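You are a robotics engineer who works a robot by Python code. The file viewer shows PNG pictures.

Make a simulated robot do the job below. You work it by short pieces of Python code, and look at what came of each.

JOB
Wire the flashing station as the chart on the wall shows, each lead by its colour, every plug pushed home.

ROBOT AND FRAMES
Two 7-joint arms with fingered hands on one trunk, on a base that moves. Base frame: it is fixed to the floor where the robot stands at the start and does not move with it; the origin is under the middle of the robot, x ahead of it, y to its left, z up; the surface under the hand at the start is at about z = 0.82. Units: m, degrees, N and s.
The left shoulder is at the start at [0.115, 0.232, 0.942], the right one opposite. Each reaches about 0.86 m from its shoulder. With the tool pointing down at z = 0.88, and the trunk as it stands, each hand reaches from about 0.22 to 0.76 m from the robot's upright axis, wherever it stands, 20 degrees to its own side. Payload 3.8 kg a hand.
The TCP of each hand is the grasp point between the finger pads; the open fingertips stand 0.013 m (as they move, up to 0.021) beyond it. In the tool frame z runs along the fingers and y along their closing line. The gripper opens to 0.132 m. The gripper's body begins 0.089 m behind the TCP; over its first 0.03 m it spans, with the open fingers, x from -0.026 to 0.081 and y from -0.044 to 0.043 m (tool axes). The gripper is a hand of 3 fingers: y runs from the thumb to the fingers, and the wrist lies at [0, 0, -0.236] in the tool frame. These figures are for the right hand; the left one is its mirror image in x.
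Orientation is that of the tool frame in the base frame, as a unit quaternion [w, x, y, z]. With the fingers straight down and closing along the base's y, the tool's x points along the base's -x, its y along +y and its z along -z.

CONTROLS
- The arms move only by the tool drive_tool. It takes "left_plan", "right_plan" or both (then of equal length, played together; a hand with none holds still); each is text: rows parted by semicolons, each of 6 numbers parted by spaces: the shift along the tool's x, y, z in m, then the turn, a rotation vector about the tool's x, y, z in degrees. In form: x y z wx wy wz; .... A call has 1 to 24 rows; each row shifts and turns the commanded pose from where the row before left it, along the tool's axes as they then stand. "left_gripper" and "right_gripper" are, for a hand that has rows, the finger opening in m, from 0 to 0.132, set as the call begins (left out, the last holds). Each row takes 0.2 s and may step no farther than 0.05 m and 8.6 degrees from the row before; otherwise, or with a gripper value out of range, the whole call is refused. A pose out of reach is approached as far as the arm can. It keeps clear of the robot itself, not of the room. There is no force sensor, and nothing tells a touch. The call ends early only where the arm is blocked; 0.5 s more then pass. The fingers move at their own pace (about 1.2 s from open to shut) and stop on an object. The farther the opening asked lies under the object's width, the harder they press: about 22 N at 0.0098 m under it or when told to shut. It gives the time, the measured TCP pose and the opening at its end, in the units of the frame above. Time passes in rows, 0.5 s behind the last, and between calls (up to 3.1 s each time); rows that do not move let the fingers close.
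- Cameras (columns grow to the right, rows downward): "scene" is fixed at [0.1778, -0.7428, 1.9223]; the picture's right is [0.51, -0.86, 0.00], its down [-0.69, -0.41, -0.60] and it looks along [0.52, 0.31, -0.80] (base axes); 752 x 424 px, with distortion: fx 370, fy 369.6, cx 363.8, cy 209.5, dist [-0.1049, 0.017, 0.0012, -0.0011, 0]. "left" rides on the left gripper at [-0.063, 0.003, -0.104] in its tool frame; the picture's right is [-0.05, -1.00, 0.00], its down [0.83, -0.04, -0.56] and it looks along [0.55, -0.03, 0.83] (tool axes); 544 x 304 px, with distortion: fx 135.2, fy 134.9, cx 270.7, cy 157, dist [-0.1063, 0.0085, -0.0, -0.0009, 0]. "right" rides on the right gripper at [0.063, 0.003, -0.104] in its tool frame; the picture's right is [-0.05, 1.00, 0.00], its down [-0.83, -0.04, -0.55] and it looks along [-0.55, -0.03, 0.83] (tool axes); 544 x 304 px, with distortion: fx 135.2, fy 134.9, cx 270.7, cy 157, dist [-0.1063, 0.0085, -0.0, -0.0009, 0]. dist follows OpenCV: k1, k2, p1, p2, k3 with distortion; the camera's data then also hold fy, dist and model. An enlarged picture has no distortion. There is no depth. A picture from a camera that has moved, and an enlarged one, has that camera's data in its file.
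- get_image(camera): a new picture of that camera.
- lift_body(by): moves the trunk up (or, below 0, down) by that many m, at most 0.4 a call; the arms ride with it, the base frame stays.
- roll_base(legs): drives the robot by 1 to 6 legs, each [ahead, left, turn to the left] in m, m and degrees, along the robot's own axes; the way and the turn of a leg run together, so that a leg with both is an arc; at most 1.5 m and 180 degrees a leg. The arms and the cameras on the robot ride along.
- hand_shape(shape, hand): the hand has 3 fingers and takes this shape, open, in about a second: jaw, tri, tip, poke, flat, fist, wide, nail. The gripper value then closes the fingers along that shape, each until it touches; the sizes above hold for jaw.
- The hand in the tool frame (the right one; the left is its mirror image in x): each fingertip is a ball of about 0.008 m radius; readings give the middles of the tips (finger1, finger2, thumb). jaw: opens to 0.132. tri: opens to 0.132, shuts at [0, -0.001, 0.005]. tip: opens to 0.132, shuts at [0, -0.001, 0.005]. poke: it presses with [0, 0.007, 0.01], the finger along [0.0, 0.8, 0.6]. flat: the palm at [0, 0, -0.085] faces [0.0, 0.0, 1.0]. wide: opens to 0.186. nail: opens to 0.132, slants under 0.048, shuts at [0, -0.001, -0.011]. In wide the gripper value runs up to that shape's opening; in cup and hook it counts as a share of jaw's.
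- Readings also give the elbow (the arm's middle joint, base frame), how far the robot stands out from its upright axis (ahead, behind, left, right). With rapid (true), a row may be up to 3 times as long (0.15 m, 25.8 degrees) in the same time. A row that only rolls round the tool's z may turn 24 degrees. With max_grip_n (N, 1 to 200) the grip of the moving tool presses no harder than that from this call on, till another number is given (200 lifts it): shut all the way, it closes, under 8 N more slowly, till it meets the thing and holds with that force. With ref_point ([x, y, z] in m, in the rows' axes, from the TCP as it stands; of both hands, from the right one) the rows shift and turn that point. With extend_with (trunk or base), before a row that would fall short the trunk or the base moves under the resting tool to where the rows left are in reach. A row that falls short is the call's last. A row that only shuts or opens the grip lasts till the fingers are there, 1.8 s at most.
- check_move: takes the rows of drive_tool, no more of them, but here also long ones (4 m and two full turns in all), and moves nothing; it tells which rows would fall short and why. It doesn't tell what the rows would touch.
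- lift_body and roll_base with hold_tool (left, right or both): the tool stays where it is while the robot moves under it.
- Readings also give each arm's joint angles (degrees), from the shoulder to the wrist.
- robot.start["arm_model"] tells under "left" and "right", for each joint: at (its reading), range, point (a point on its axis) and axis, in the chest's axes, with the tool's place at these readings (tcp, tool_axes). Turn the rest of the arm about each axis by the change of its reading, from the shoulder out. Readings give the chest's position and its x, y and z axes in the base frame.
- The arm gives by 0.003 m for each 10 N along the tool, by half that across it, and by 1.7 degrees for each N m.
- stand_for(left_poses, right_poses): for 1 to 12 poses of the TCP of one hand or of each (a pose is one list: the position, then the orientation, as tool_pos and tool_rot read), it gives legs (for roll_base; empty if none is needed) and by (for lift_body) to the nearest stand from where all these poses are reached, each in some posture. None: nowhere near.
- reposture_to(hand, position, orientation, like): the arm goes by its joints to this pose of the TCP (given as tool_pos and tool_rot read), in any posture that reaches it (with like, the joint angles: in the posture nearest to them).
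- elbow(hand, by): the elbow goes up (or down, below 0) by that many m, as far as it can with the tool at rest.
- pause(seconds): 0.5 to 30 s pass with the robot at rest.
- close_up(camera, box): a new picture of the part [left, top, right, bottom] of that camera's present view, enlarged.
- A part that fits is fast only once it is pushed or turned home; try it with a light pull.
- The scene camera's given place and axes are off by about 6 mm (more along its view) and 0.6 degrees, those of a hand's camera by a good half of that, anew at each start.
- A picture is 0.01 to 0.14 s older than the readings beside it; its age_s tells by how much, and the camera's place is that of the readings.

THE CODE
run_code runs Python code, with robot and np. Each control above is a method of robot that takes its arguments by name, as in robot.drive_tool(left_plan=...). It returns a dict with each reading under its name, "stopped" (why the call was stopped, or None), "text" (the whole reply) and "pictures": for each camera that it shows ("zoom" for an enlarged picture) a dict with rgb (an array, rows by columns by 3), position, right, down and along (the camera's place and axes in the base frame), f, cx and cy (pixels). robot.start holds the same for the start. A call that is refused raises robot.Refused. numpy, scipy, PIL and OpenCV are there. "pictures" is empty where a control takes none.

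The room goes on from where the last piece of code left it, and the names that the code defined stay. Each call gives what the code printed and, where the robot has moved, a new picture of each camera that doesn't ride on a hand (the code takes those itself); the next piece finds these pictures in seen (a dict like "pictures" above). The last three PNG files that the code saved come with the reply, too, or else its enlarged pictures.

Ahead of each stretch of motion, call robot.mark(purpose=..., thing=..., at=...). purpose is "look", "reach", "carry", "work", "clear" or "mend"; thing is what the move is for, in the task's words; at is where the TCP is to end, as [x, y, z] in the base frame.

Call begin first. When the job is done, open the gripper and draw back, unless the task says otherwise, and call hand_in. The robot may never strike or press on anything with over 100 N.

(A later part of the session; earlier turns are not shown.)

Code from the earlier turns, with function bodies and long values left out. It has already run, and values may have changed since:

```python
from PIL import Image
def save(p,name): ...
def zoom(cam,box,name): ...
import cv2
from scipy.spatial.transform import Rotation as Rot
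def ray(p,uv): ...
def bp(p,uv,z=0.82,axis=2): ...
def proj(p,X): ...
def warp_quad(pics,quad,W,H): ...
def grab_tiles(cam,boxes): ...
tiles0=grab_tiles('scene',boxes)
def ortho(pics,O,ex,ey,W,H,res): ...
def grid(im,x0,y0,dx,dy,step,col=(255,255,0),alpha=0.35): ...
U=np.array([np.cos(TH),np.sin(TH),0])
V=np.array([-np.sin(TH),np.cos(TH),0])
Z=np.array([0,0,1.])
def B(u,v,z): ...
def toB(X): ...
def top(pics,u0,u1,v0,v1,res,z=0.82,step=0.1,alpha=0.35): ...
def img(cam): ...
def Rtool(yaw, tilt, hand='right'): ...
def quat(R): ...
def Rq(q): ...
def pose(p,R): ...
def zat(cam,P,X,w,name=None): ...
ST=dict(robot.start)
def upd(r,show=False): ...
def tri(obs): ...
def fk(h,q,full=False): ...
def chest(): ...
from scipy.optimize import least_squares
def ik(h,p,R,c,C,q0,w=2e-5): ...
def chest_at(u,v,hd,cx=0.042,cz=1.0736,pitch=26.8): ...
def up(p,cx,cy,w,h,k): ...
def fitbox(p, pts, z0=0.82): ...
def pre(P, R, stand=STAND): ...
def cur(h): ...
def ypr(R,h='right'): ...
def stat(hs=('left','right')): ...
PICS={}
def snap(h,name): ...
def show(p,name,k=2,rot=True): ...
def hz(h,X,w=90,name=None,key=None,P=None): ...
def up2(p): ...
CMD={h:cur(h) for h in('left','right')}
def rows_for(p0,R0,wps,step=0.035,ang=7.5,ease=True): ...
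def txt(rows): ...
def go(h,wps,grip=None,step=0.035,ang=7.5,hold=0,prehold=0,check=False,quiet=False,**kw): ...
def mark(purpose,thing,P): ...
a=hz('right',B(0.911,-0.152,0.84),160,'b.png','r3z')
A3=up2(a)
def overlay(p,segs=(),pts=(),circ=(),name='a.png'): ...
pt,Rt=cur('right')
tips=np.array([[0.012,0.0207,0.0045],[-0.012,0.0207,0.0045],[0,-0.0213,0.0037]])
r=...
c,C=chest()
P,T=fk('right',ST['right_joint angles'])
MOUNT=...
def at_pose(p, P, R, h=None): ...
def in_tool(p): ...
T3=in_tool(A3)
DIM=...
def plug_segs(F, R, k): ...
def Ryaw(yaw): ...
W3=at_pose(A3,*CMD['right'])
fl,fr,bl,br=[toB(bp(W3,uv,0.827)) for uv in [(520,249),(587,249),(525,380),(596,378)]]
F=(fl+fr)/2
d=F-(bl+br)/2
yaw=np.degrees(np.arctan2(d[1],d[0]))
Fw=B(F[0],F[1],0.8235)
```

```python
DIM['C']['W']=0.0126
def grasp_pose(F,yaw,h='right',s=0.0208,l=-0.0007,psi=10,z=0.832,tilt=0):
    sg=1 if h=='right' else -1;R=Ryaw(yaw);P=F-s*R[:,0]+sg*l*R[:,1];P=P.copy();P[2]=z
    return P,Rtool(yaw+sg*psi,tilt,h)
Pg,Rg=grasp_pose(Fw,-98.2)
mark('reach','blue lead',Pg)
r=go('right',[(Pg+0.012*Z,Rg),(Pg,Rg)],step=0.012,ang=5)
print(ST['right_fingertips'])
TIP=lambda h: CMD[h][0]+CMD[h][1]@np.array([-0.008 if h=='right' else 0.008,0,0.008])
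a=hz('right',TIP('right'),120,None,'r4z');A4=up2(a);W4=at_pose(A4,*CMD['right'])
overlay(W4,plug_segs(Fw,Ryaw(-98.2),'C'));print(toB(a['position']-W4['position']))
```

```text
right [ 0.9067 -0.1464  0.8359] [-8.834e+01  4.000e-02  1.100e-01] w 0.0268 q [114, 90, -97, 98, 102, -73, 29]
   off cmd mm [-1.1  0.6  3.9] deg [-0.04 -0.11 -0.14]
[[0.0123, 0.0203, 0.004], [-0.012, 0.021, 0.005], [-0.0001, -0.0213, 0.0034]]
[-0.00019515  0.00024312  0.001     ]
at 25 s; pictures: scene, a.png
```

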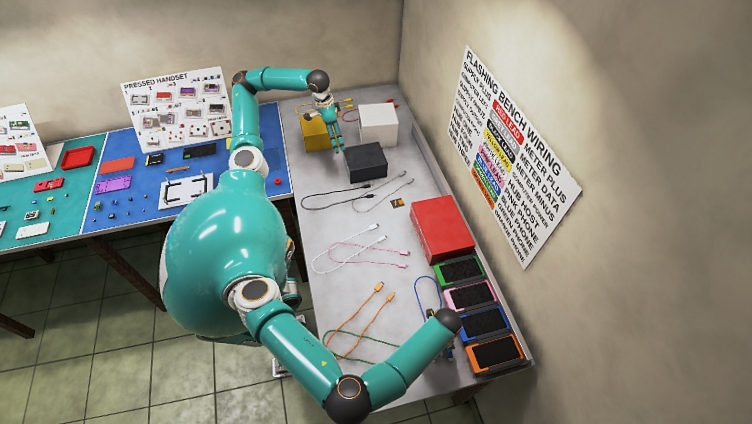

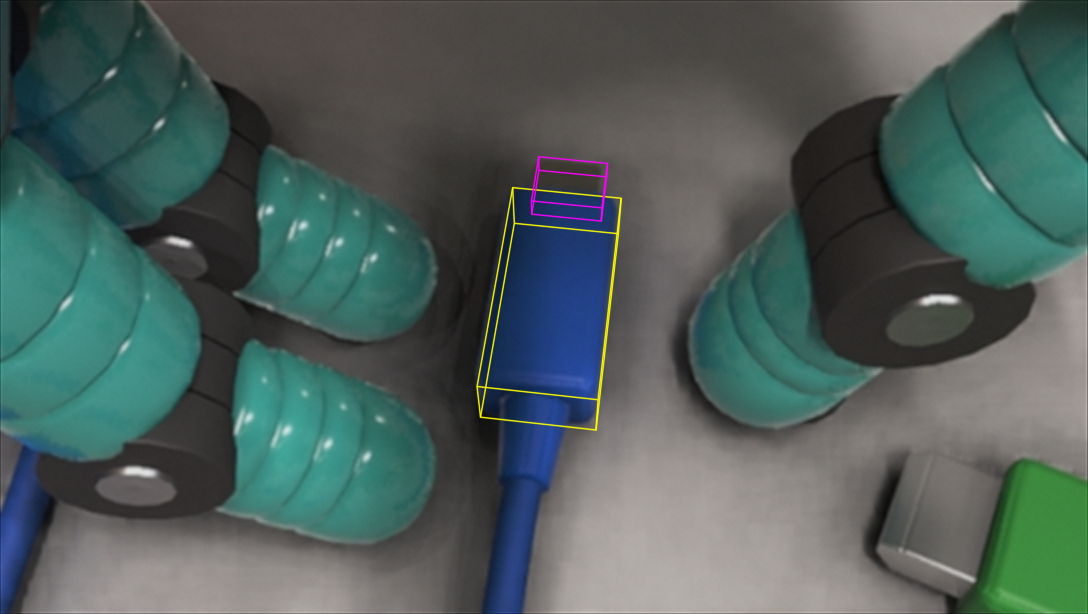

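```python
save(up(a,272,150,200,200,4.5),'a.png')
S3=seen['scene']
b=zat('scene',S3,Pg,60,'b.png')
```

```text
at 25 s; pictures: a.png, b.png
```

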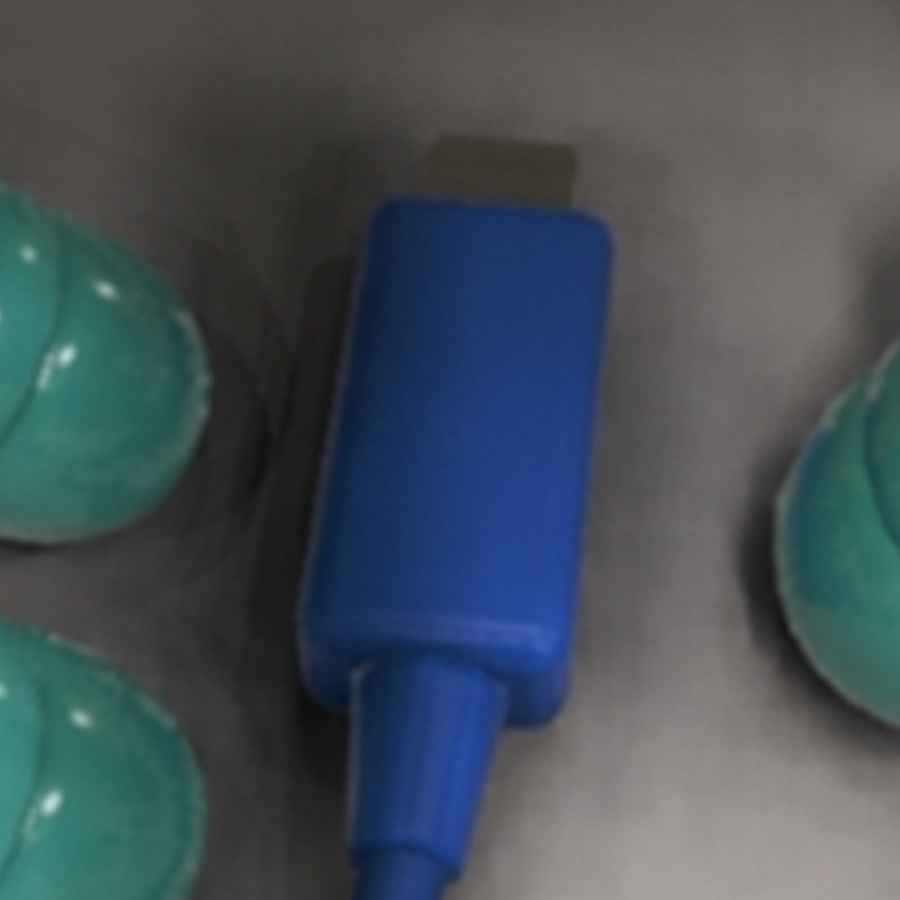

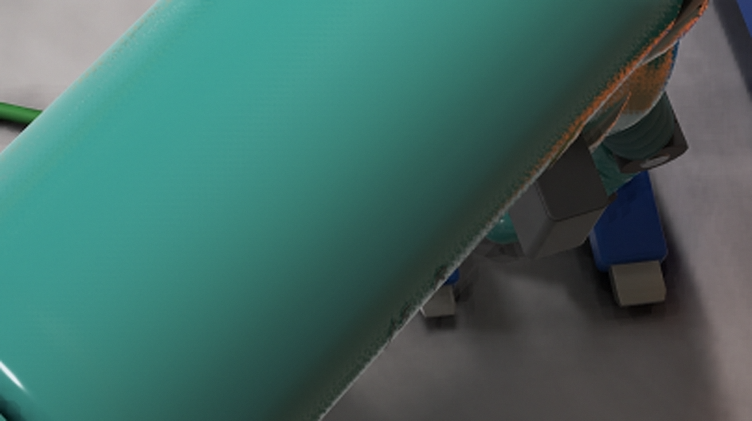

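```python
r=go('right',[(Pg-0.0007*Z,Rg)],grip=0.0,hold=3,max_grip_n=14)
print(ST['right_fingertips'],ST['clock'])
a=hz('right',TIP('right'),120,'a.png','r5z');print(toB(a['position']-at_pose(a,*CMD['right'])['position']))
```

```text
right [ 0.9065 -0.1462  0.8345] [-8.834e+01  6.000e-02 -1.500e-01] w 0.0061 q [114, 90, -97, 98, 102, -74, 29]
   off cmd mm [-1.3  0.8  3.2] deg [-0.07  0.15 -0.14]
[[0.012, 0.0074, 0.0057], [-0.0122, 0.0068, 0.0056], [0.0002, -0.0171, 0.0044]] 26.5
[-0.00056535  0.00214915  0.0038    ]
at 26 s; pictures: scene, a.png
```

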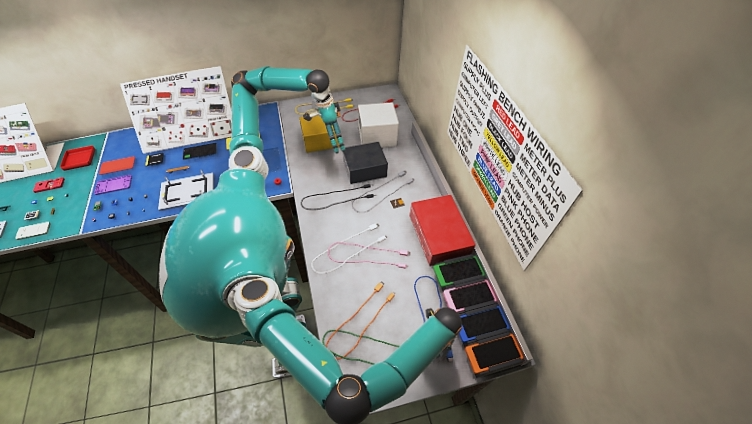

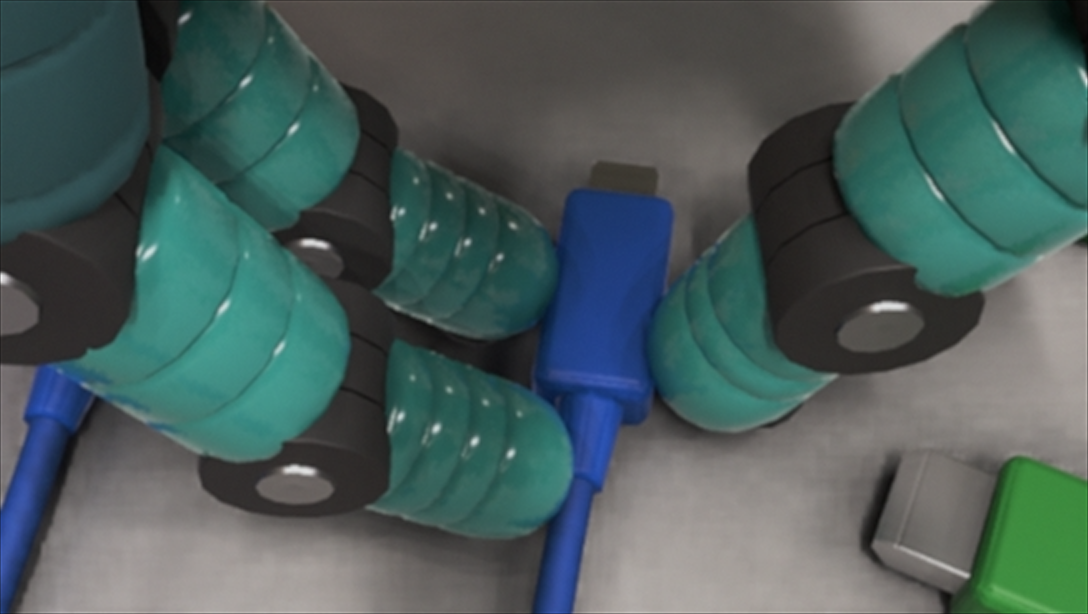

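```python
mark('carry','blue lead',B(0.975,-0.105,0.85))
r=go('right',[(Pg+0.010*Z,Rg),(Pg+0.025*Z,Rg)],step=0.008)
print(ST['right_fingertips'],ST['clock'])
a=hz('right',TIP('right'),120,'a.png','r6z');print(toB(a['position']-at_pose(a,*CMD['right'])['position']))
```

```text
right [ 0.9063 -0.1473  0.8558] [-8.834e+01  1.500e-01  6.000e-02] w 0.0033 q [116, 91, -96, 99, 102, -77, 29]
   off cmd mm [-1.4 -0.4 -1.2] deg [-0.15 -0.07 -0.14]
[[0.0121, 0.0043, 0.0036], [-0.0125, 0.0077, 0.0045], [0.0, -0.0079, 0.0016]] 27.7
[-5.86657945e-05  8.10013593e-04 -1.60000000e-03]
at 28 s; pictures: scene, a.png
```

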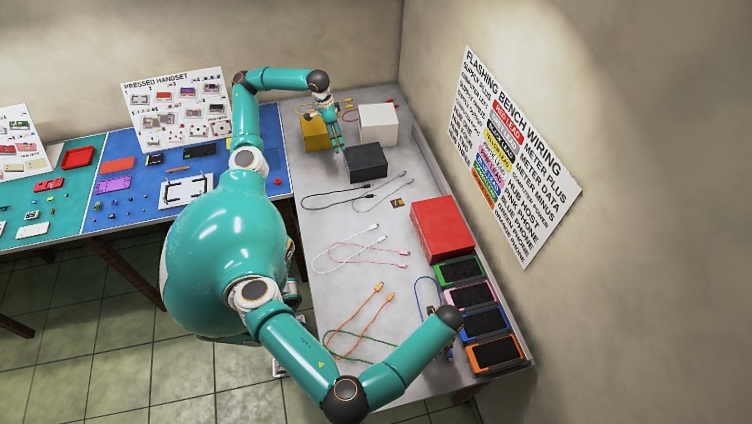

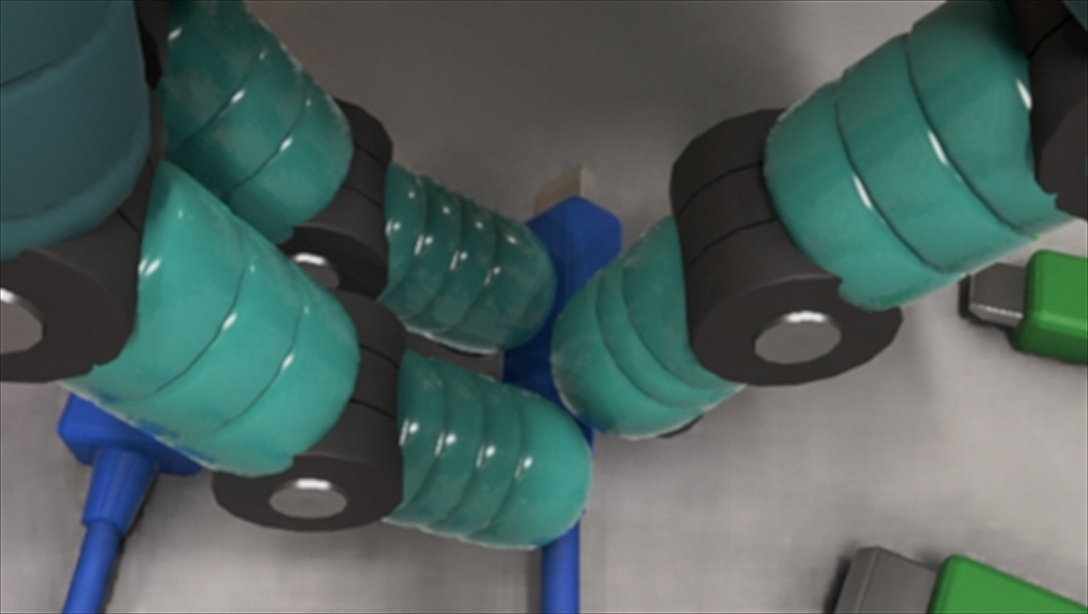

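```python
mark('mend','blue lead',Pg+0.011*Z)
r=go('right',[(Pg+0.0115*Z,Rg)],step=0.007)
r=go('right',[],grip=0.026,hold=3)
print(ST['right_fingertips'],ST['clock'])
a=hz('right',TIP('right'),120,'a.png','r7z');print(toB(a['position']-at_pose(a,*CMD['right'])['position']))
save(up(PICS['r2z'],290,85,220,120,5),'b.png')
```

```text
right [ 0.9088 -0.1482  0.8428] [-88.34   0.21  -0.09] w 0.0033 q [114, 90, -96, 98, 102, -75, 29]
   off cmd mm [ 1.  -1.3 -0.7] deg [-0.21  0.08 -0.14]
right [ 0.9088 -0.1483  0.843 ] [-88.34   0.21  -0.09] w 0.0266 q [114, 90, -96, 99, 102, -75, 29]
   off cmd mm [ 1.  -1.3 -0.5] deg [-0.21  0.08 -0.14]
[[0.0126, 0.0203, 0.0053], [-0.0123, 0.0213, 0.0048], [0.0003, -0.0224, 0.0031]] 30.0
[ 0.00065335  0.00025052 -0.0018    ]
at 30 s; pictures: scene, a.png, b.png
```

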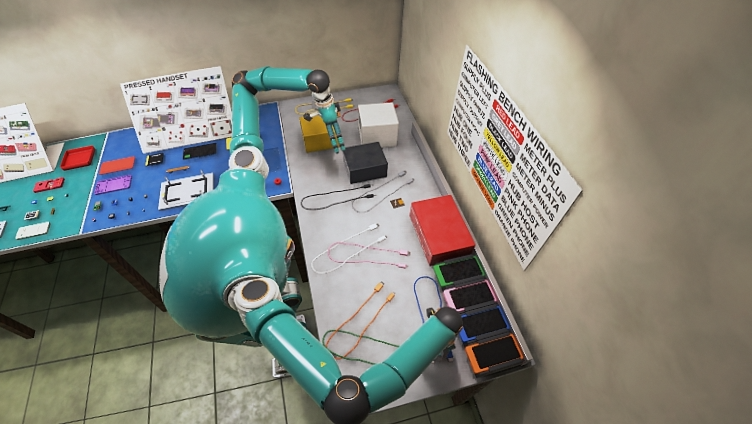

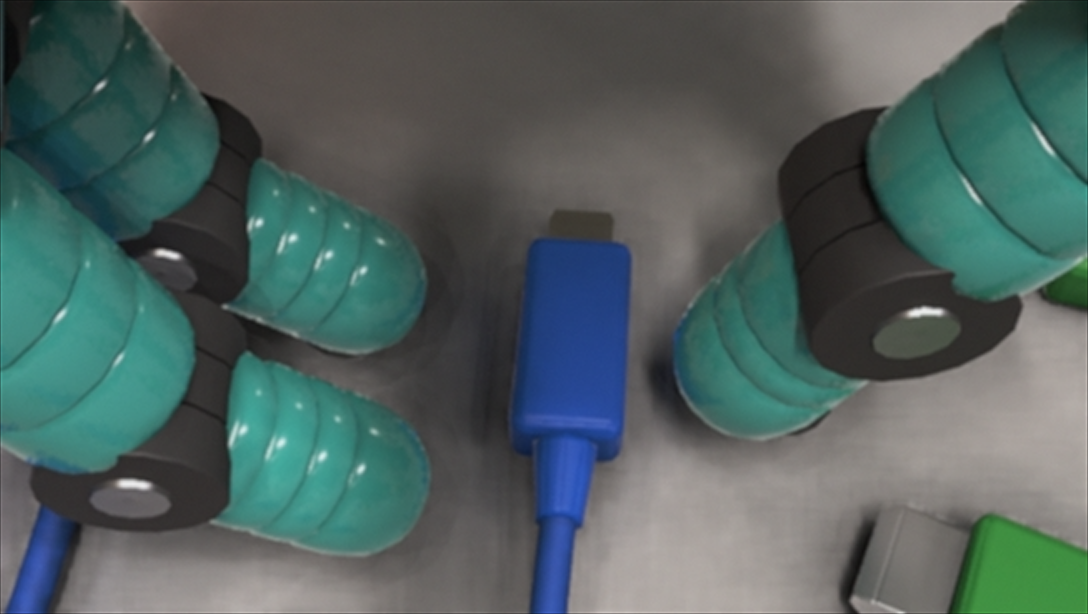

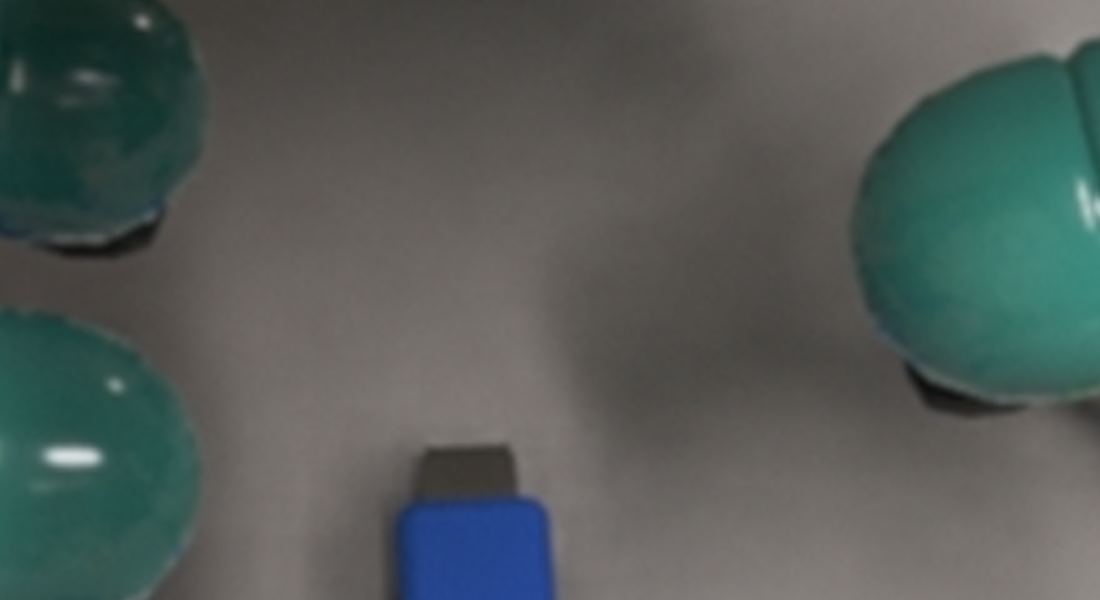

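```python
from scipy.ndimage import map_coordinates, gaussian_filter
from scipy.spatial import ConvexHull
RR_=0.0013
def body_outline(p,F,R,k,n=90,dims=None):
    # 3D rim points (plug frame) of the rounded body as seen from p, and their outward normals in the picture
    d=dims or DIM[k];c=R.T@(p['position']-F)
    cs=np.array([[x,a*(d['W']/2-RR_),b*(d['H']/2-RR_)] for x in(-RR_,-d['L']+RR_) for a in(1,-1) for b in(1,-1)])
    pts=[];t=np.linspace(0,2*np.pi,32,endpoint=False)[:,None]
    for q in cs:
        v=q-c;v/=np.linalg.norm(v);e1=np.cross(v,[0,1,0.]);e1/=np.linalg.norm(e1);e2=np.cross(v,e1)
        pts.append(q+RR_*(np.cos(t)*e1+np.sin(t)*e2))
    pts=np.concatenate(pts);uv=proj(p,F+pts@R.T);hv=ConvexHull(uv).vertices
    P3=pts[np.r_[hv,hv[0]]];Q=uv[np.r_[hv,hv[0]]];s=np.r_[0,np.cumsum(np.linalg.norm(np.diff(Q,axis=0),axis=1))]
    ss=np.linspace(0,s[-1],n,endpoint=False);i=np.clip(np.searchsorted(s,ss,'right')-1,0,len(s)-2);w=((ss-s[i])/(s[i+1]-s[i]+1e-12))[:,None]
    X=P3[i]*(1-w)+P3[i+1]*w;T=Q[i+1]-Q[i];T/=np.linalg.norm(T,axis=1)[:,None]+1e-12
    return X,np.stack([T[:,1],-T[:,0]],1)
def nose_pts(k,sect=0.0015):
    d=DIM[k];return d
def draw_plug(p,F,R,k,name='a.png',extra=(),pts=()):
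    X,N=body_outline(p,F,R,k,200);d=DIM[k]
    segs=[(list(F+np.r_[X,X[:1]]@R.T),(255,255,0))]
    segs.append(([F+R@np.array(q) for q in[(0,d['w']/2,d['h']/2),(d['l'],d['w']/2,d['h']/2),(d['l'],-d['w']/2,d['h']/2),(0,-d['w']/2,d['h']/2)]],(255,0,255)))
    segs.append(([F+R@np.array([-d['L']-x,0,0]) for x in(0,0.009)],(255,0,255)))
    overlay(p,segs+list(extra),pts=pts,name=name)
def edge_search(p,uv,N,rng):
    im=p.get('_g')
    if im is None:
        im=cv2.cvtColor(np.asarray(p['rgb']).astype(np.uint8),cv2.COLOR_RGB2LAB).astype(float);im[...,0]*=0.5
        im=gaussian_filter(im,(0.8,0.8,0));p['_g']=im
    t=np.arange(-rng,rng+0.01,0.25);T=np.stack([-N[:,1],N[:,0]],1)
    prof=0
    for o in(-1.5,0,1.5):
        S_=uv[:,None]+N[:,None]*t[None,:,None]+T[:,None]*o
        prof=prof+np.stack([map_coordinates(im[...,c],[S_[...,1],S_[...,0]],order=1,mode='nearest') for c in range(3)],-1)/3
    g=np.linalg.norm(np.gradient(prof,axis=1),axis=2)*4
    j=np.argmax(g*np.exp(-0.5*(t/(rng*0.9))**2),1);return t[j],g[np.arange(len(j)),j]
def tips_mask(p,uv,h,tips):
    # drop outline points hidden by the fingertips (p in the tool frame or with 'toolP')
    ok=np.ones(len(uv),bool)
    for X in tips:
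        c=proj(p,X);r=p['f']*0.0085/((X-p['position'])@p['along']);ok&=np.linalg.norm(uv-c,axis=1)>r
    return ok
def fit_plug(p,F,R,k,free='xyw',tips=(),rngs=(9,6,4,2.5,2),prior=None,verbose=True):
    # free: x y z = shifts along plug axes, r p w = roll pitch yaw
    idx=['xyzrpw'.index(c) for c in free];F0,R0=F.copy(),R.copy();x=np.zeros(len(idx));d=DIM[k]
    def ps(x):
        v=np.zeros(6);v[idx]=x;return F0+R0@v[:3]*1e-3,R0@Rot.from_rotvec(np.radians(v[3:])).as_matrix()
    for rng in rngs:
        F,R=ps(x);X,N=body_outline(p,F,R,k);uv=proj(p,F+X@R.T)
        ok=~((X[:,0]<-d['L']+0.002)&(np.abs(X[:,1])<0.0042))&tips_mask(p,uv,None,tips)
        t,g=edge_search(p,uv,N,rng);ok&=g>1.0
        tg=uv+N*t[:,None];w=np.clip(g/4,0.3,1)
        def f(x):
            F,R=ps(x);r=(np.sum((proj(p,F+X@R.T)-tg)*N,1)*w)[ok]
            return np.r_[r,x*(prior if prior is not None else 0.001)]
        s=least_squares(f,x,loss='soft_l1',f_scale=0.4);x=s.x
    if verbose: print('fit',dict(zip(free,x.round(2))),'n',ok.sum(),'rms',np.sqrt(np.mean(s.fun[:ok.sum()]**2)).round(2))
    return ps(x)
def pyaw(R): return np.degrees(np.arctan2(R[:,0]@V,R[:,0]@U))
def est_pose(h):  # commanded pose with the mean offset seen in free air
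    return CMD[h][0]+BIAS[h],CMD[h][1]
BIAS={'right':np.array([0,0,-0.0008]),'left':np.zeros(3)}
ZT=0.8205
W7=at_pose(a,*est_pose('right'))
Fg=bp(W7,(290,121),ZT+0.007);Fg[2]=ZT+0.0035
F7,R7=fit_plug(W7,Fg,Ryaw(-92),'C','xyw');print(toB(F7),pyaw(R7))
F7b,R7b=fit_plug(W7,F7,R7,'C','xyzw');print(toB(F7b),pyaw(R7b))
for key,cmd in [('r1z',PICS['r1z']['tool']),('r2z',(B(0.911,-0.148,0.8842),Rtool(-98,0))),('r3z',(B(0.911,-0.148,0.8672),Rtool(-98,0))),('r4z',(Pg+0.0025*Z,Rg))]:
    W=at_pose(PICS[key],*cmd);F_,R_=fit_plug(W,Fw,Ryaw(-98.2),'C','xyw');F_,R_=fit_plug(W,F_,R_,'C','xyzw');print(key,toB(F_).round(4),pyaw(R_))
draw_plug(up2(W7),F7,R7,'C')
```

```text
fit {'x': np.float64(0.91), 'y': np.float64(0.02), 'w': np.float64(-3.52)} n 79 rms 0.39
[ 0.90254389 -0.17041094  0.824     ] -95.52246423739112
fit {'x': np.float64(-1.94), 'y': np.float64(-0.09), 'z': np.float64(2.72), 'w': np.float64(-0.23)} n 79 rms 0.24
[ 0.90264443 -0.1684756   0.82671598] -95.75456628409766
fit {'x': np.float64(0.11), 'y': np.float64(1.81), 'w': np.float64(0.31)} n 80 rms 0.19
fit {'x': np.float64(-0.69), 'y': np.float64(0.06), 'z': np.float64(1.57), 'w': np.float64(-0.13)} n 80 rms 0.19
r1z [ 0.9075 -0.1673  0.8251] -98.02767430357845
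fit {'x': np.float64(0.79), 'y': np.float64(0.55), 'w': np.float64(0.19)} n 80 rms 0.26
fit {'x': np.float64(-0.96), 'y': np.float64(0.06), 'z': np.float64(1.99), 'w': np.float64(-0.07)} n 80 rms 0.2
r2z [ 0.9061 -0.1676  0.8255] -98.08088048518901
fit {'x': np.float64(0.06), 'y': np.float64(0.34), 'w': np.float64(0.2)} n 80 rms 0.35
fit {'x': np.float64(-1.68), 'y': np.float64(0.13), 'z': np.float64(2.97), 'w': np.float64(-0.04)} n 79 rms 0.2
r3z [ 0.9062 -0.1661  0.8265] -98.0411825019855
fit {'x': np.float64(2.7), 'y': np.float64(0.46), 'w': np.float64(-0.91)} n 79 rms 0.62
fit {'x': np.float64(-3.56), 'y': np.float64(-0.15), 'z': np.float64(4.75), 'w': np.float64(1.23)} n 79 rms 0.25
r4z [ 0.906  -0.1668  0.8283] -97.87659080512087
at 30 s; pictures: a.png
```

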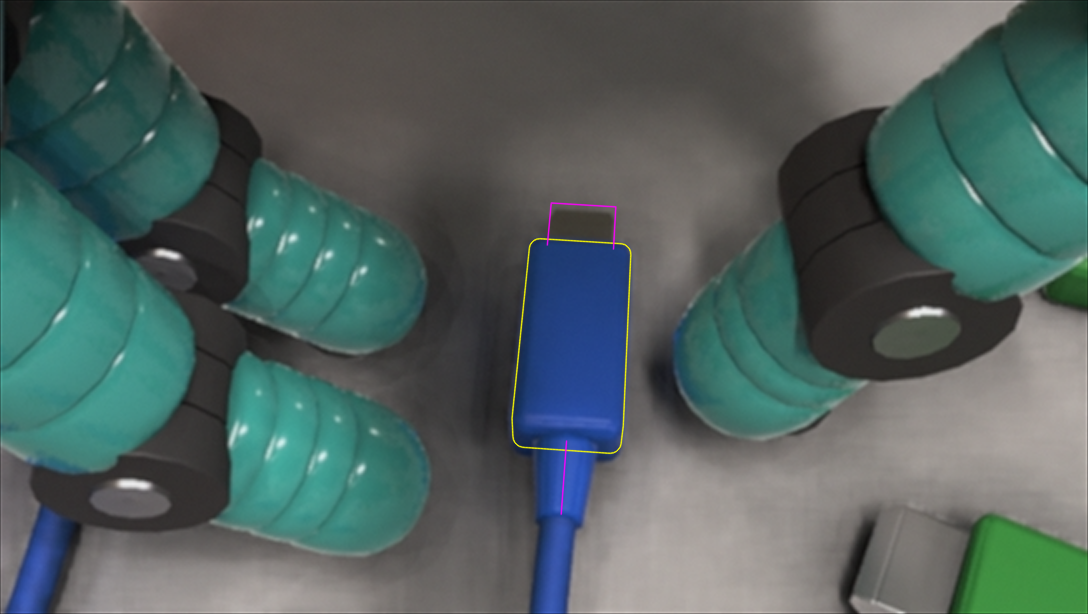

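```python
def fit_dims(views,k,zfree=False,d0=None):
    # views: list of (pic,F,yaw); each has its own x,y,yaw; sizes are shared
    d=dict(d0 or DIM[k]);x=np.r_[d['L']*1e3,d['W']*1e3,d['H']*1e3,np.zeros(3*len(views))]
    def ps(x,i):
        p,F,yaw=views[i];R=Ryaw(yaw+x[5+3*i]);F=F+R@np.array([x[3+3*i],x[4+3*i],0])*1e-3;F[2]=views[i][1][2]+x[2]*5e-4;return F,R
    for rng in (7,5,3,2,2):
        dd=dict(d,L=x[0]*1e-3,W=x[1]*1e-3,H=x[2]*1e-3);dat=[]
        for i,(p,_,_) in enumerate(views):
            F,R=ps(x,i);X,N=body_outline(p,F,R,k,dims=dd);uv=proj(p,F+X@R.T)
            ok=~((X[:,0]<-dd['L']+0.002)&(np.abs(X[:,1])<0.0042));t,g=edge_search(p,uv,N,rng);ok&=g>1
            dat.append((X/np.array([dd['L'],dd['W'],dd['H']]),N,uv+N*t[:,None],ok))
        def f(x):
            out=[]
            for i,(p,_,_) in enumerate(views):
                F,R=ps(x,i);X,N,tg,ok=dat[i];out.append(np.sum((proj(p,F+(X*x[:3]*1e-3)@R.T)-tg)*N,1)[ok])
            return np.concatenate(out)
        s=least_squares(f,x,loss='soft_l1',f_scale=0.4);x=s.x
    print(k,x[:3].round(2),'rms',np.sqrt(np.mean(s.fun**2)).round(2));return [ps(x,i) for i in range(len(views))],x[:3]*1e-3
def tile_for(X,tiles=None):
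    best=None
    for t in tiles or tiles0:
        q=proj(t,X);H,W=t['rgb'].shape[:2];m=min(q[0],W-q[0],q[1],H-q[1])
        if best is None or m>best[0]:best=(m,t)
    return best[1]
def sv(u,v,yaw):
    F=B(u,v,0.82)+0.0131*Ryaw(yaw)[:,0];return (tile_for(F),F,yaw)
vs=[sv(1.0638,0.5033,22.9),sv(0.8835,0.271,17.5),sv(0.9194,-0.1536,-98),sv(0.842,-0.165,-15)]
ps_,dC=fit_dims(vs,'C',d0=dict(DIM['C'],H=0.008))
vs=[sv(1.044,0.5493,22.9),sv(0.866,0.3264,13.1),sv(0.9692,-0.1598,-98),sv(0.8653,-0.1183,-27)]
ps_,dA=fit_dims(vs,'A')
ps_,dN=fit_dims([sv(0.8908,0.4675,-3.3)],'N')
ps_,dD=fit_dims([sv(0.9363,1.0249,-5.4)],'D')
for zt in (0.819,0.82,0.821,0.822):
    print(zt,end=' ')
    for key,cmd in [('r1z',PICS['r1z']['tool']),('r3z',(B(0.911,-0.148,0.8672),Rtool(-98,0))),('r4z',(Pg+0.0025*Z,Rg))]:
        F_=Fw.copy();F_[2]=zt;W=at_pose(PICS[key],*cmd);F_,R_=fit_plug(W,F_+0.004*Z,Ryaw(-98.2),'C','xyw',verbose=False);F_[2]=zt
        fit_dims([(W,F_,-98)],'C',d0=dict(DIM['C'],H=0.008))
```

```text
C [26.58 13.29  0.  ] rms 0.44
A [2.699e+01 1.734e+01 1.000e-02] rms 0.5
N [25.92  9.82 12.29] rms 0.28
D [25.7  11.02 11.41] rms 0.17
0.819 C [25.26 12.27 11.65] rms 0.14
C [25.36 12.6  10.3 ] rms 0.16
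C [26.04 12.95  9.43] rms 0.23
0.82 C [25.23 12.23 11.43] rms 0.14
C [25.16 12.51 10.32] rms 0.16
C [25.79 12.84  9.43] rms 0.23
0.821 C [25.08 12.18 11.67] rms 0.14
C [24.97 12.42 10.31] rms 0.16
C [25.62 12.73  9.35] rms 0.23
0.822 C [25.09 12.16 11.33] rms 0.14
C [24.95 12.37  9.92] rms 0.16
C [25.45 12.64  9.18] rms 0.22
at 30 s; pictures: none, as the robot has not moved
```

```python
def xsec(p,F,yaw,name,along=-0.013):
    R=Ryaw(yaw);c=F+along*R[:,0];d=c-p['position'];d=d-R[:,0]*(d@R[:,0]);d/=np.linalg.norm(d);e=np.cross(R[:,0],d)
    phi=np.degrees(np.arccos(-d[2]))
    im=ortho([p],c-0.018*e-0.03*R[:,0],R[:,0],e,600,360,0.0001)
    for y in range(0,360,10): im[y,:(14 if y%50==0 else 6)]=(255,0,0)
    prof=im[:,240:360].astype(float).mean(1);g=np.linalg.norm(np.gradient(prof,axis=0),axis=1);g=gaussian_filter(g,1.0)
    pk=[i for i in range(2,358) if g[i]>g[i-1] and g[i]>=g[i+1] and g[i]>1.5]
    print(name,'phi',phi.round(1),[(i/10,round(g[i],1)) for i in pk]);return im
ims=[]
for n,(u,v,yaw) in dict(greyC=(1.0638,0.5033,22.9),greyA=(1.044,0.5493,22.9),pinkC=(0.92,0.153,-22),pinkA=(0.943,0.2,-20),black=(0.8908,0.4675,-3.3),yel=(0.9363,1.0249,-3)).items():
    F=B(u,v,0.825)+0.0131*Ryaw(yaw)[:,0];ims.append(xsec(tile_for(F),F,yaw,n))
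Image.fromarray(np.concatenate([np.concatenate(ims[i:i+2],1) for i in(0,2,4)],0)).save('a.png')
```

```text
greyC phi 31.3 [(6.5, np.float64(2.1)), (7.6, np.float64(2.7)), (8.6, np.float64(3.6)), (10.2, np.float64(6.4)), (11.4, np.float64(2.0)), (12.4, np.float64(1.7)), (13.8, np.float64(11.7)), (23.9, np.float64(4.0)), (24.9, np.float64(3.0))]
greyA phi 33.2 [(5.9, np.float64(2.6)), (7.0, np.float64(2.7)), (8.6, np.float64(6.9)), (9.7, np.float64(2.0)), (12.6, np.float64(11.7)), (26.1, np.float64(3.2)), (27.0, np.float64(3.9))]
pinkC phi 28.9 [(5.6, np.float64(2.0)), (8.4, np.float64(10.9)), (10.0, np.float64(3.1)), (10.9, np.float64(1.8)), (12.9, np.float64(16.3)), (15.5, np.float64(1.7)), (23.7, np.float64(5.5))]
pinkA phi 30.9 [(3.9, np.float64(3.2)), (5.7, np.float64(8.1)), (8.2, np.float64(1.7)), (10.5, np.float64(13.7)), (24.8, np.float64(5.1)), (25.8, np.float64(1.7))]
black phi 38.5 [(8.2, np.float64(2.7)), (10.2, np.float64(9.2)), (11.4, np.float64(8.4)), (12.8, np.float64(1.8)), (17.6, np.float64(7.7)), (18.7, np.float64(5.4)), (24.0, np.float64(6.4)), (25.2, np.float64(31.7)), (26.3, np.float64(5.7)), (31.5, np.float64(2.4)), (33.3, np.float64(3.7)), (34.6, np.float64(6.8))]
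yel phi 52.5 [(0.5, np.float64(1.6)), (7.0, np.float64(1.9)), (9.5, np.float64(5.3)), (10.6, np.float64(8.2)), (17.6, np.float64(7.0)), (19.6, np.float64(3.1)), (25.3, np.float64(8.7))]
at 30 s; pictures: a.png
```

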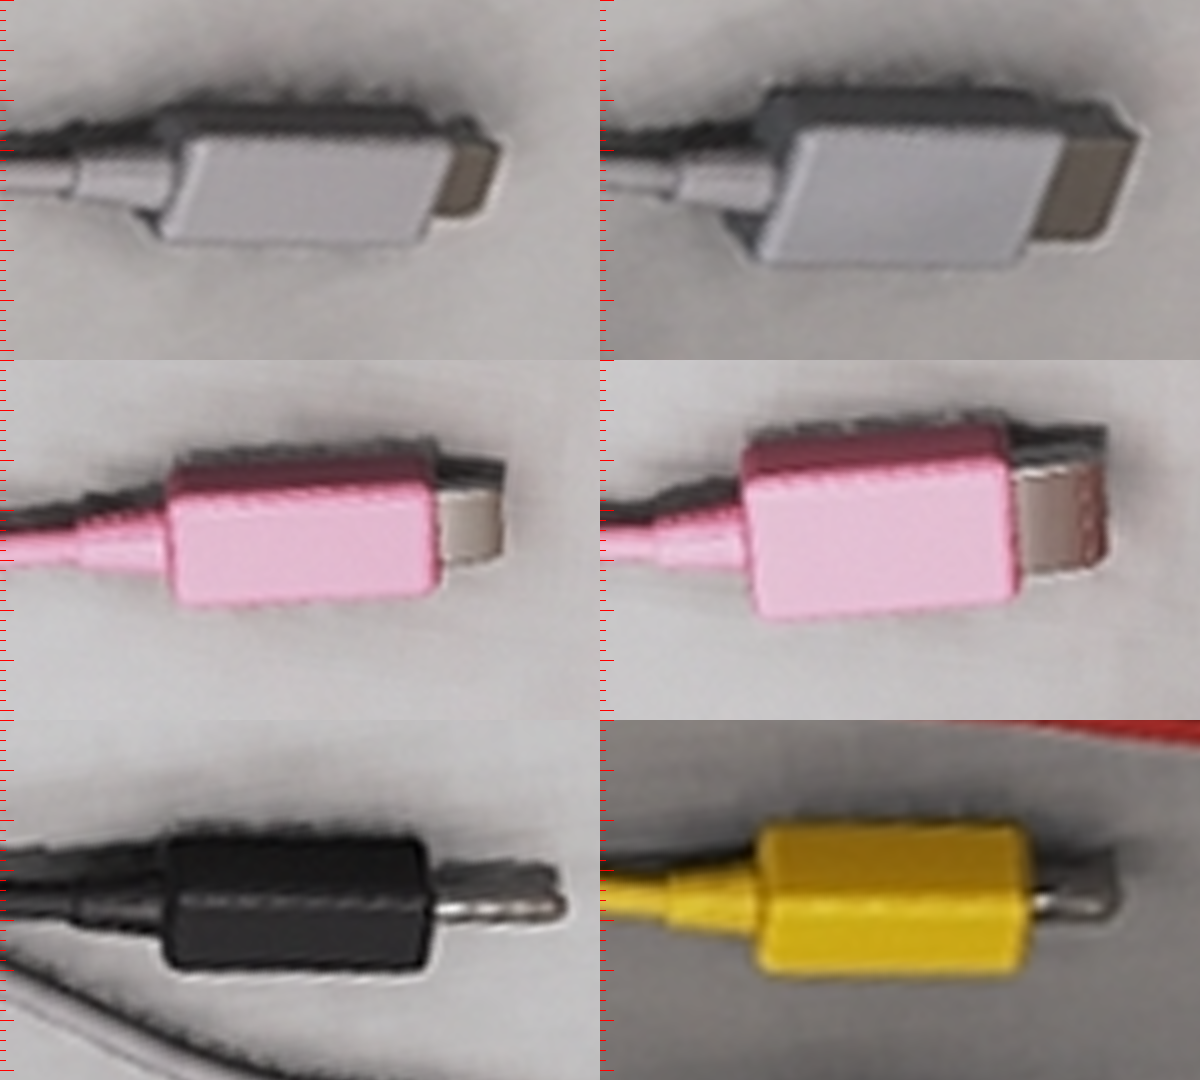

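```python
DIM['C'].update(L=0.0263,W=0.0126,H=0.008,l=0.0065);DIM['A'].update(L=0.0263,W=0.0166,H=0.009)
DIM['N'].update(L=0.0263,W=0.0105,H=0.0105);DIM['D'].update(L=0.0263,W=0.0115,H=0.0115)
F7[2]=ZT+0.004
F7,R7=fit_plug(W7,F7,R7,'C','xyw');print(toB(F7),pyaw(R7))
def grasp_pose(F,yaw,h='right',s=0.0173,l=0.0,psi=1.5,z=0.8345,tilt=0,roll=2.5):
    sg=1 if h=='right' else -1;R=Ryaw(yaw);P=F-s*R[:,0]+sg*l*R[:,1];P=P.copy();P[2]=z
    Rt=Rtool(yaw+sg*psi,tilt,h)
    return P,Rot.from_rotvec(R[:,0]*np.radians(sg*roll)).as_matrix()@Rt
Pg,Rg=grasp_pose(F7,pyaw(R7))
print((Rg@np.array([[0.012,0.014,0.005],[0,-0.014,0.0037]]).T)[2])
mark('mend','blue lead',Pg)
r=go('right',[(Pg+0.003*Z,Rg),(Pg,Rg)],step=0.006,ang=5)
r=go('right',[],grip=0.0,hold=1,max_grip_n=5)
print(ST['right_fingertips'],ST['clock'])
a=hz('right',TIP('right'),120,'a.png','r8z');print(toB(a['position']-at_pose(a,*CMD['right'])['position']))
```

```text
fit {'x': np.float64(-0.67), 'y': np.float64(-0.04), 'w': np.float64(-0.13)} n 79 rms 0.19
[ 0.90257167 -0.16974483  0.8245    ] -95.6547449000177
[-0.00439848 -0.00430694]
right [ 0.9043 -0.1524  0.8345] [-93.75  -0.17   2.51] w 0.0265 q [113, 92, -96, 101, 100, -72, 35]
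   off cmd mm [-0.   0.1  0. ] deg [ 0.23 -0.03  0.41]
right [ 0.9051 -0.153   0.836 ] [-93.75  -0.14   2.25] w 0.0113 q [113, 92, -96, 101, 100, -72, 35]
   off cmd mm [ 0.8 -0.5  1.5] deg [0.22 0.23 0.41]
[[0.0118, 0.012, 0.0049], [-0.0122, 0.0118, 0.0051], [-0.0002, -0.0151, 0.0031]] 32.1
[-1.22033297e-04 -1.19264824e-03 -5.98935505e-05]
at 32 s; pictures: scene, a.png
```

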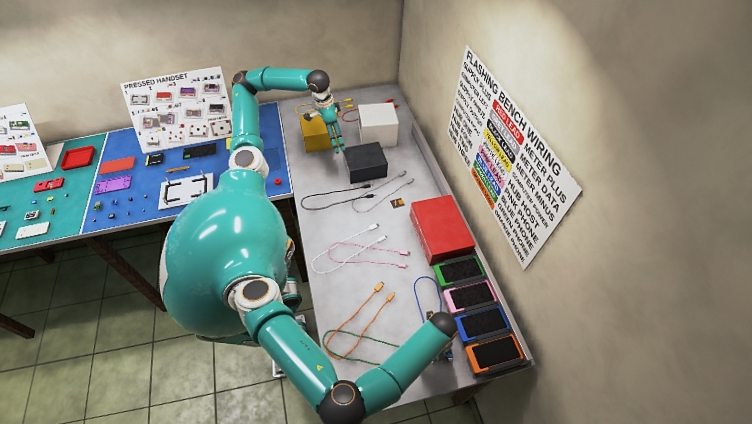

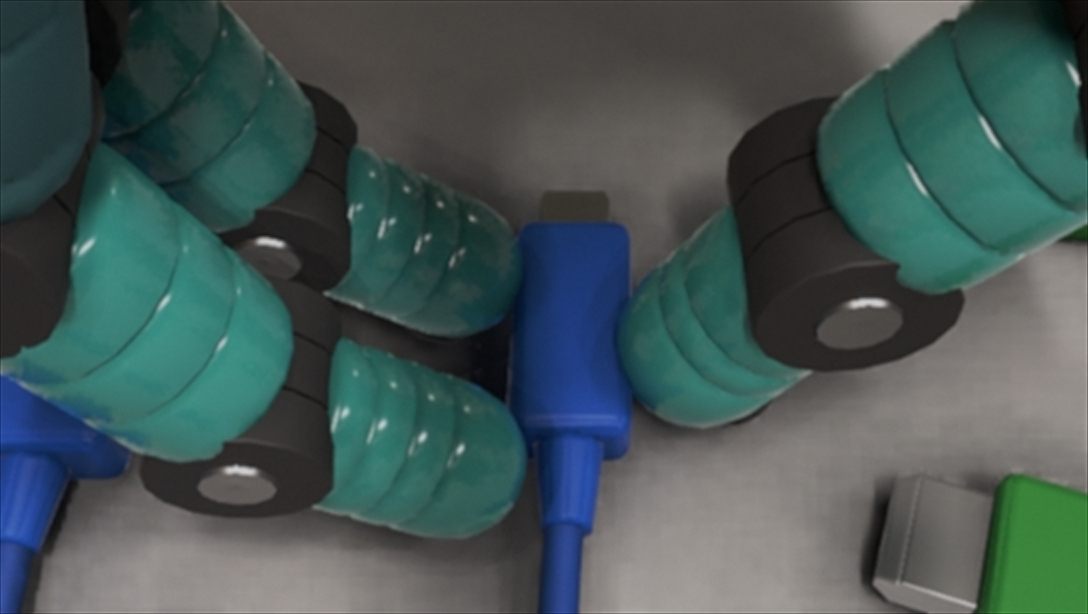

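```python
def inhand(h,k,F0,R0,key,free='xyzrpw',name='a.png',prior=None,w=110):
    # F0,R0: guess in the tool frame
    a=hz(h,TIP(h),w,None,key);T=in_tool(a);tips=[np.array(t) for t in ST[h+'_fingertips']]
    pr=np.array([{'x':.05,'y':.05,'z':.3,'r':.3,'p':.3,'w':.05}[c] for c in free]) if prior is None else prior
    F,R=fit_plug(T,F0,R0,k,free,tips=tips,prior=pr)
    if name: draw_plug(up2(T),F,R,k,name)
    return F,R
def rel(h,F,R,P=None):
    p,Rt=P or est_pose(h);return Rt.T@(F-p),Rt.T@R
def wor(h,F,R,P=None):
    p,Rt=P or est_pose(h);return p+Rt@F,Rt@R
F0,R0_=rel('right',F7,R7,(Pg+0.0003*Z,Rg))
T8=in_tool(a);tips=[np.array(t) for t in ST['right_fingertips']]
F8,R8=fit_plug(T8,F0,R0_,'C','xyw',tips=tips);print(F8)
mark('carry','blue lead',B(0.975,-0.105,0.85))
r=go('right',[(Pg+0.008*Z,Rg),(Pg+0.024*Z,Rg)],step=0.008)
print(ST['right_fingertips'],ST['clock'])
F9,R9=inhand('right','C',F8,R8,'r9z');print(F9)
```

```text
fit {'x': np.float64(0.48), 'y': np.float64(-3.18), 'w': np.float64(-3.57)} n 60 rms 0.59
[-0.01768323 -0.00409391  0.01015134]
right [ 0.9039 -0.1522  0.8574] [-9.375e+01 -6.000e-02  2.470e+00] w 0.0116 q [115, 93, -94, 101, 101, -75, 35]
   off cmd mm [-0.4  0.3 -1.1] deg [0.13 0.02 0.41]
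[[0.0118, 0.012, 0.0049], [-0.0122, 0.0118, 0.0051], [-0.0002, -0.0144, 0.0032]] 33.1
fit {'x': np.float64(-0.33), 'y': np.float64(0.18), 'z': np.float64(1.2), 'r': np.float64(-0.06), 'p': np.float64(-1.97), 'w': np.float64(-1.76)} n 57 rms 0.46
[-0.01736874 -0.00382977  0.00895699]
at 33 s; pictures: scene, a.png
```

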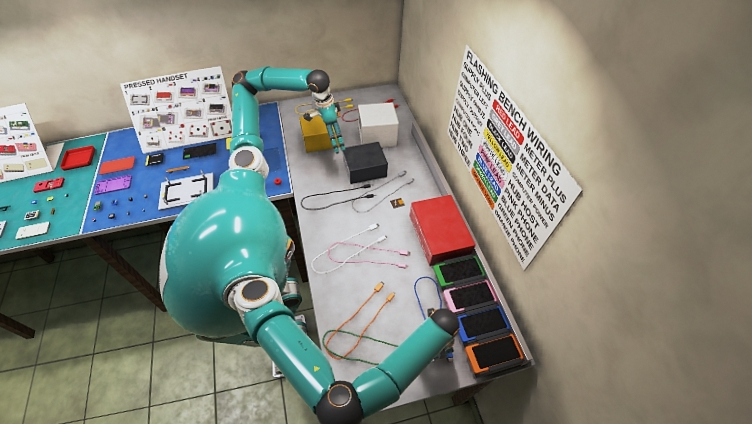

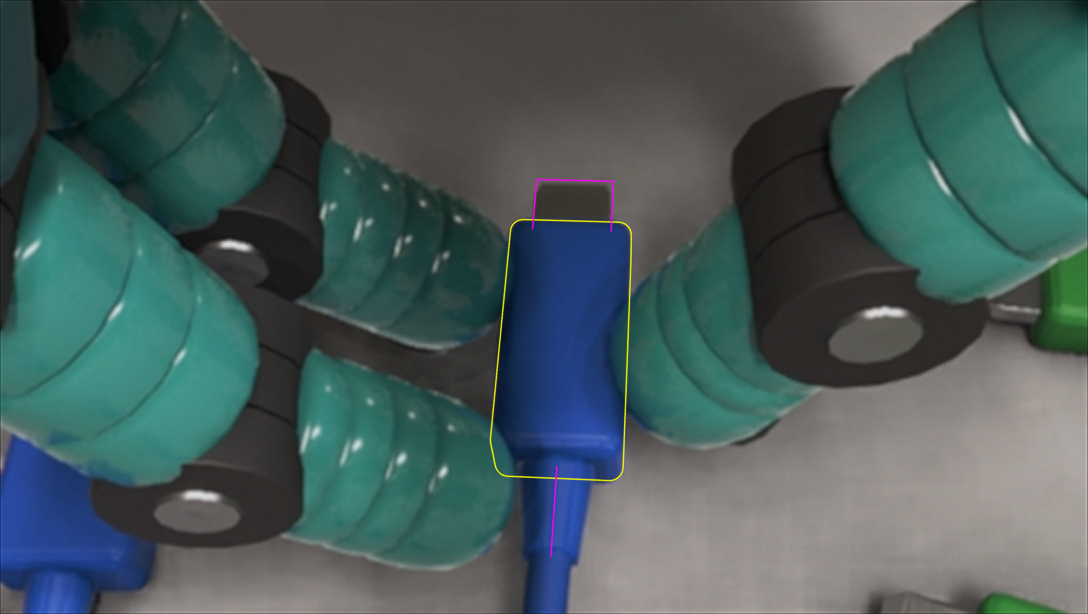

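```python
A1=up2(PICS['r1z'])
ph=tile_for(B(1.02,-0.1,0.83))
uvs=proj(ph,B(1.0205,-0.1005,0.82))
X,e=tri([(A1,(105,437.5)),(PICS['r3'],(543-354/2+0.25,303-423/2+0.25))]);print(toB(X),e)
X,e=tri([(A1,(105,437.5)),(ph,uvs)]);print(toB(X),e)
def tool_for(Fw,Rw,Ft,Rt):
    R=Rw@Rt.T;return Fw-R@Ft,R
Pp,Rp=tool_for(B(0.972,-0.102,0.852),Ryaw(0),F9,R9)
print(toB(Pp),ypr(Rp))
Pm=(Pp+CMD['right'][0])/2+B(-0.012,0,0.015)
Rm=Rot.from_matrix(np.stack([Rp,CMD['right'][1]])).mean().as_matrix()
r=go('right',[(Pm,Rm),(Pp,Rp)],step=0.02,ang=7)
print(ST['right_fingertips'])
show(snap('right','r10'),'b.png')
F10,R10=inhand('right','C',F9,R9,'r10z',w=130);print(F10)
```

```text
[ 0.99999321 -0.11400558  0.85333812] [8.293798221306423e-05, 8.293798221323544e-05]
[ 1.0008104  -0.11253266  0.86636051] [0.004122153742825521, 0.004122153742825321]
[ 0.95465938 -0.10065843  0.86169902] [ 6.73423297 -1.89351929  2.76538356]
right [ 0.9549 -0.101   0.8607] [ 6.78 -1.79  2.65] w 0.0 q [113, 79, -89, 86, 106, -81, -67]
   off cmd mm [ 0.3 -0.3 -1. ] deg [-0.1  -0.12  0.04]
[[0.0116, 0.0038, 0.0041], [-0.0117, 0.0041, 0.004], [0.0004, -0.0056, 0.0032]]
fit {'x': np.float64(10.48), 'y': np.float64(-3.08), 'z': np.float64(-18.02), 'r': np.float64(0.17), 'p': np.float64(-0.75), 'w': np.float64(-12.14)} n 19 rms 0.41
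[-0.0280012  -0.00898079  0.02640604]
at 37 s; pictures: scene, b.png, a.png
```

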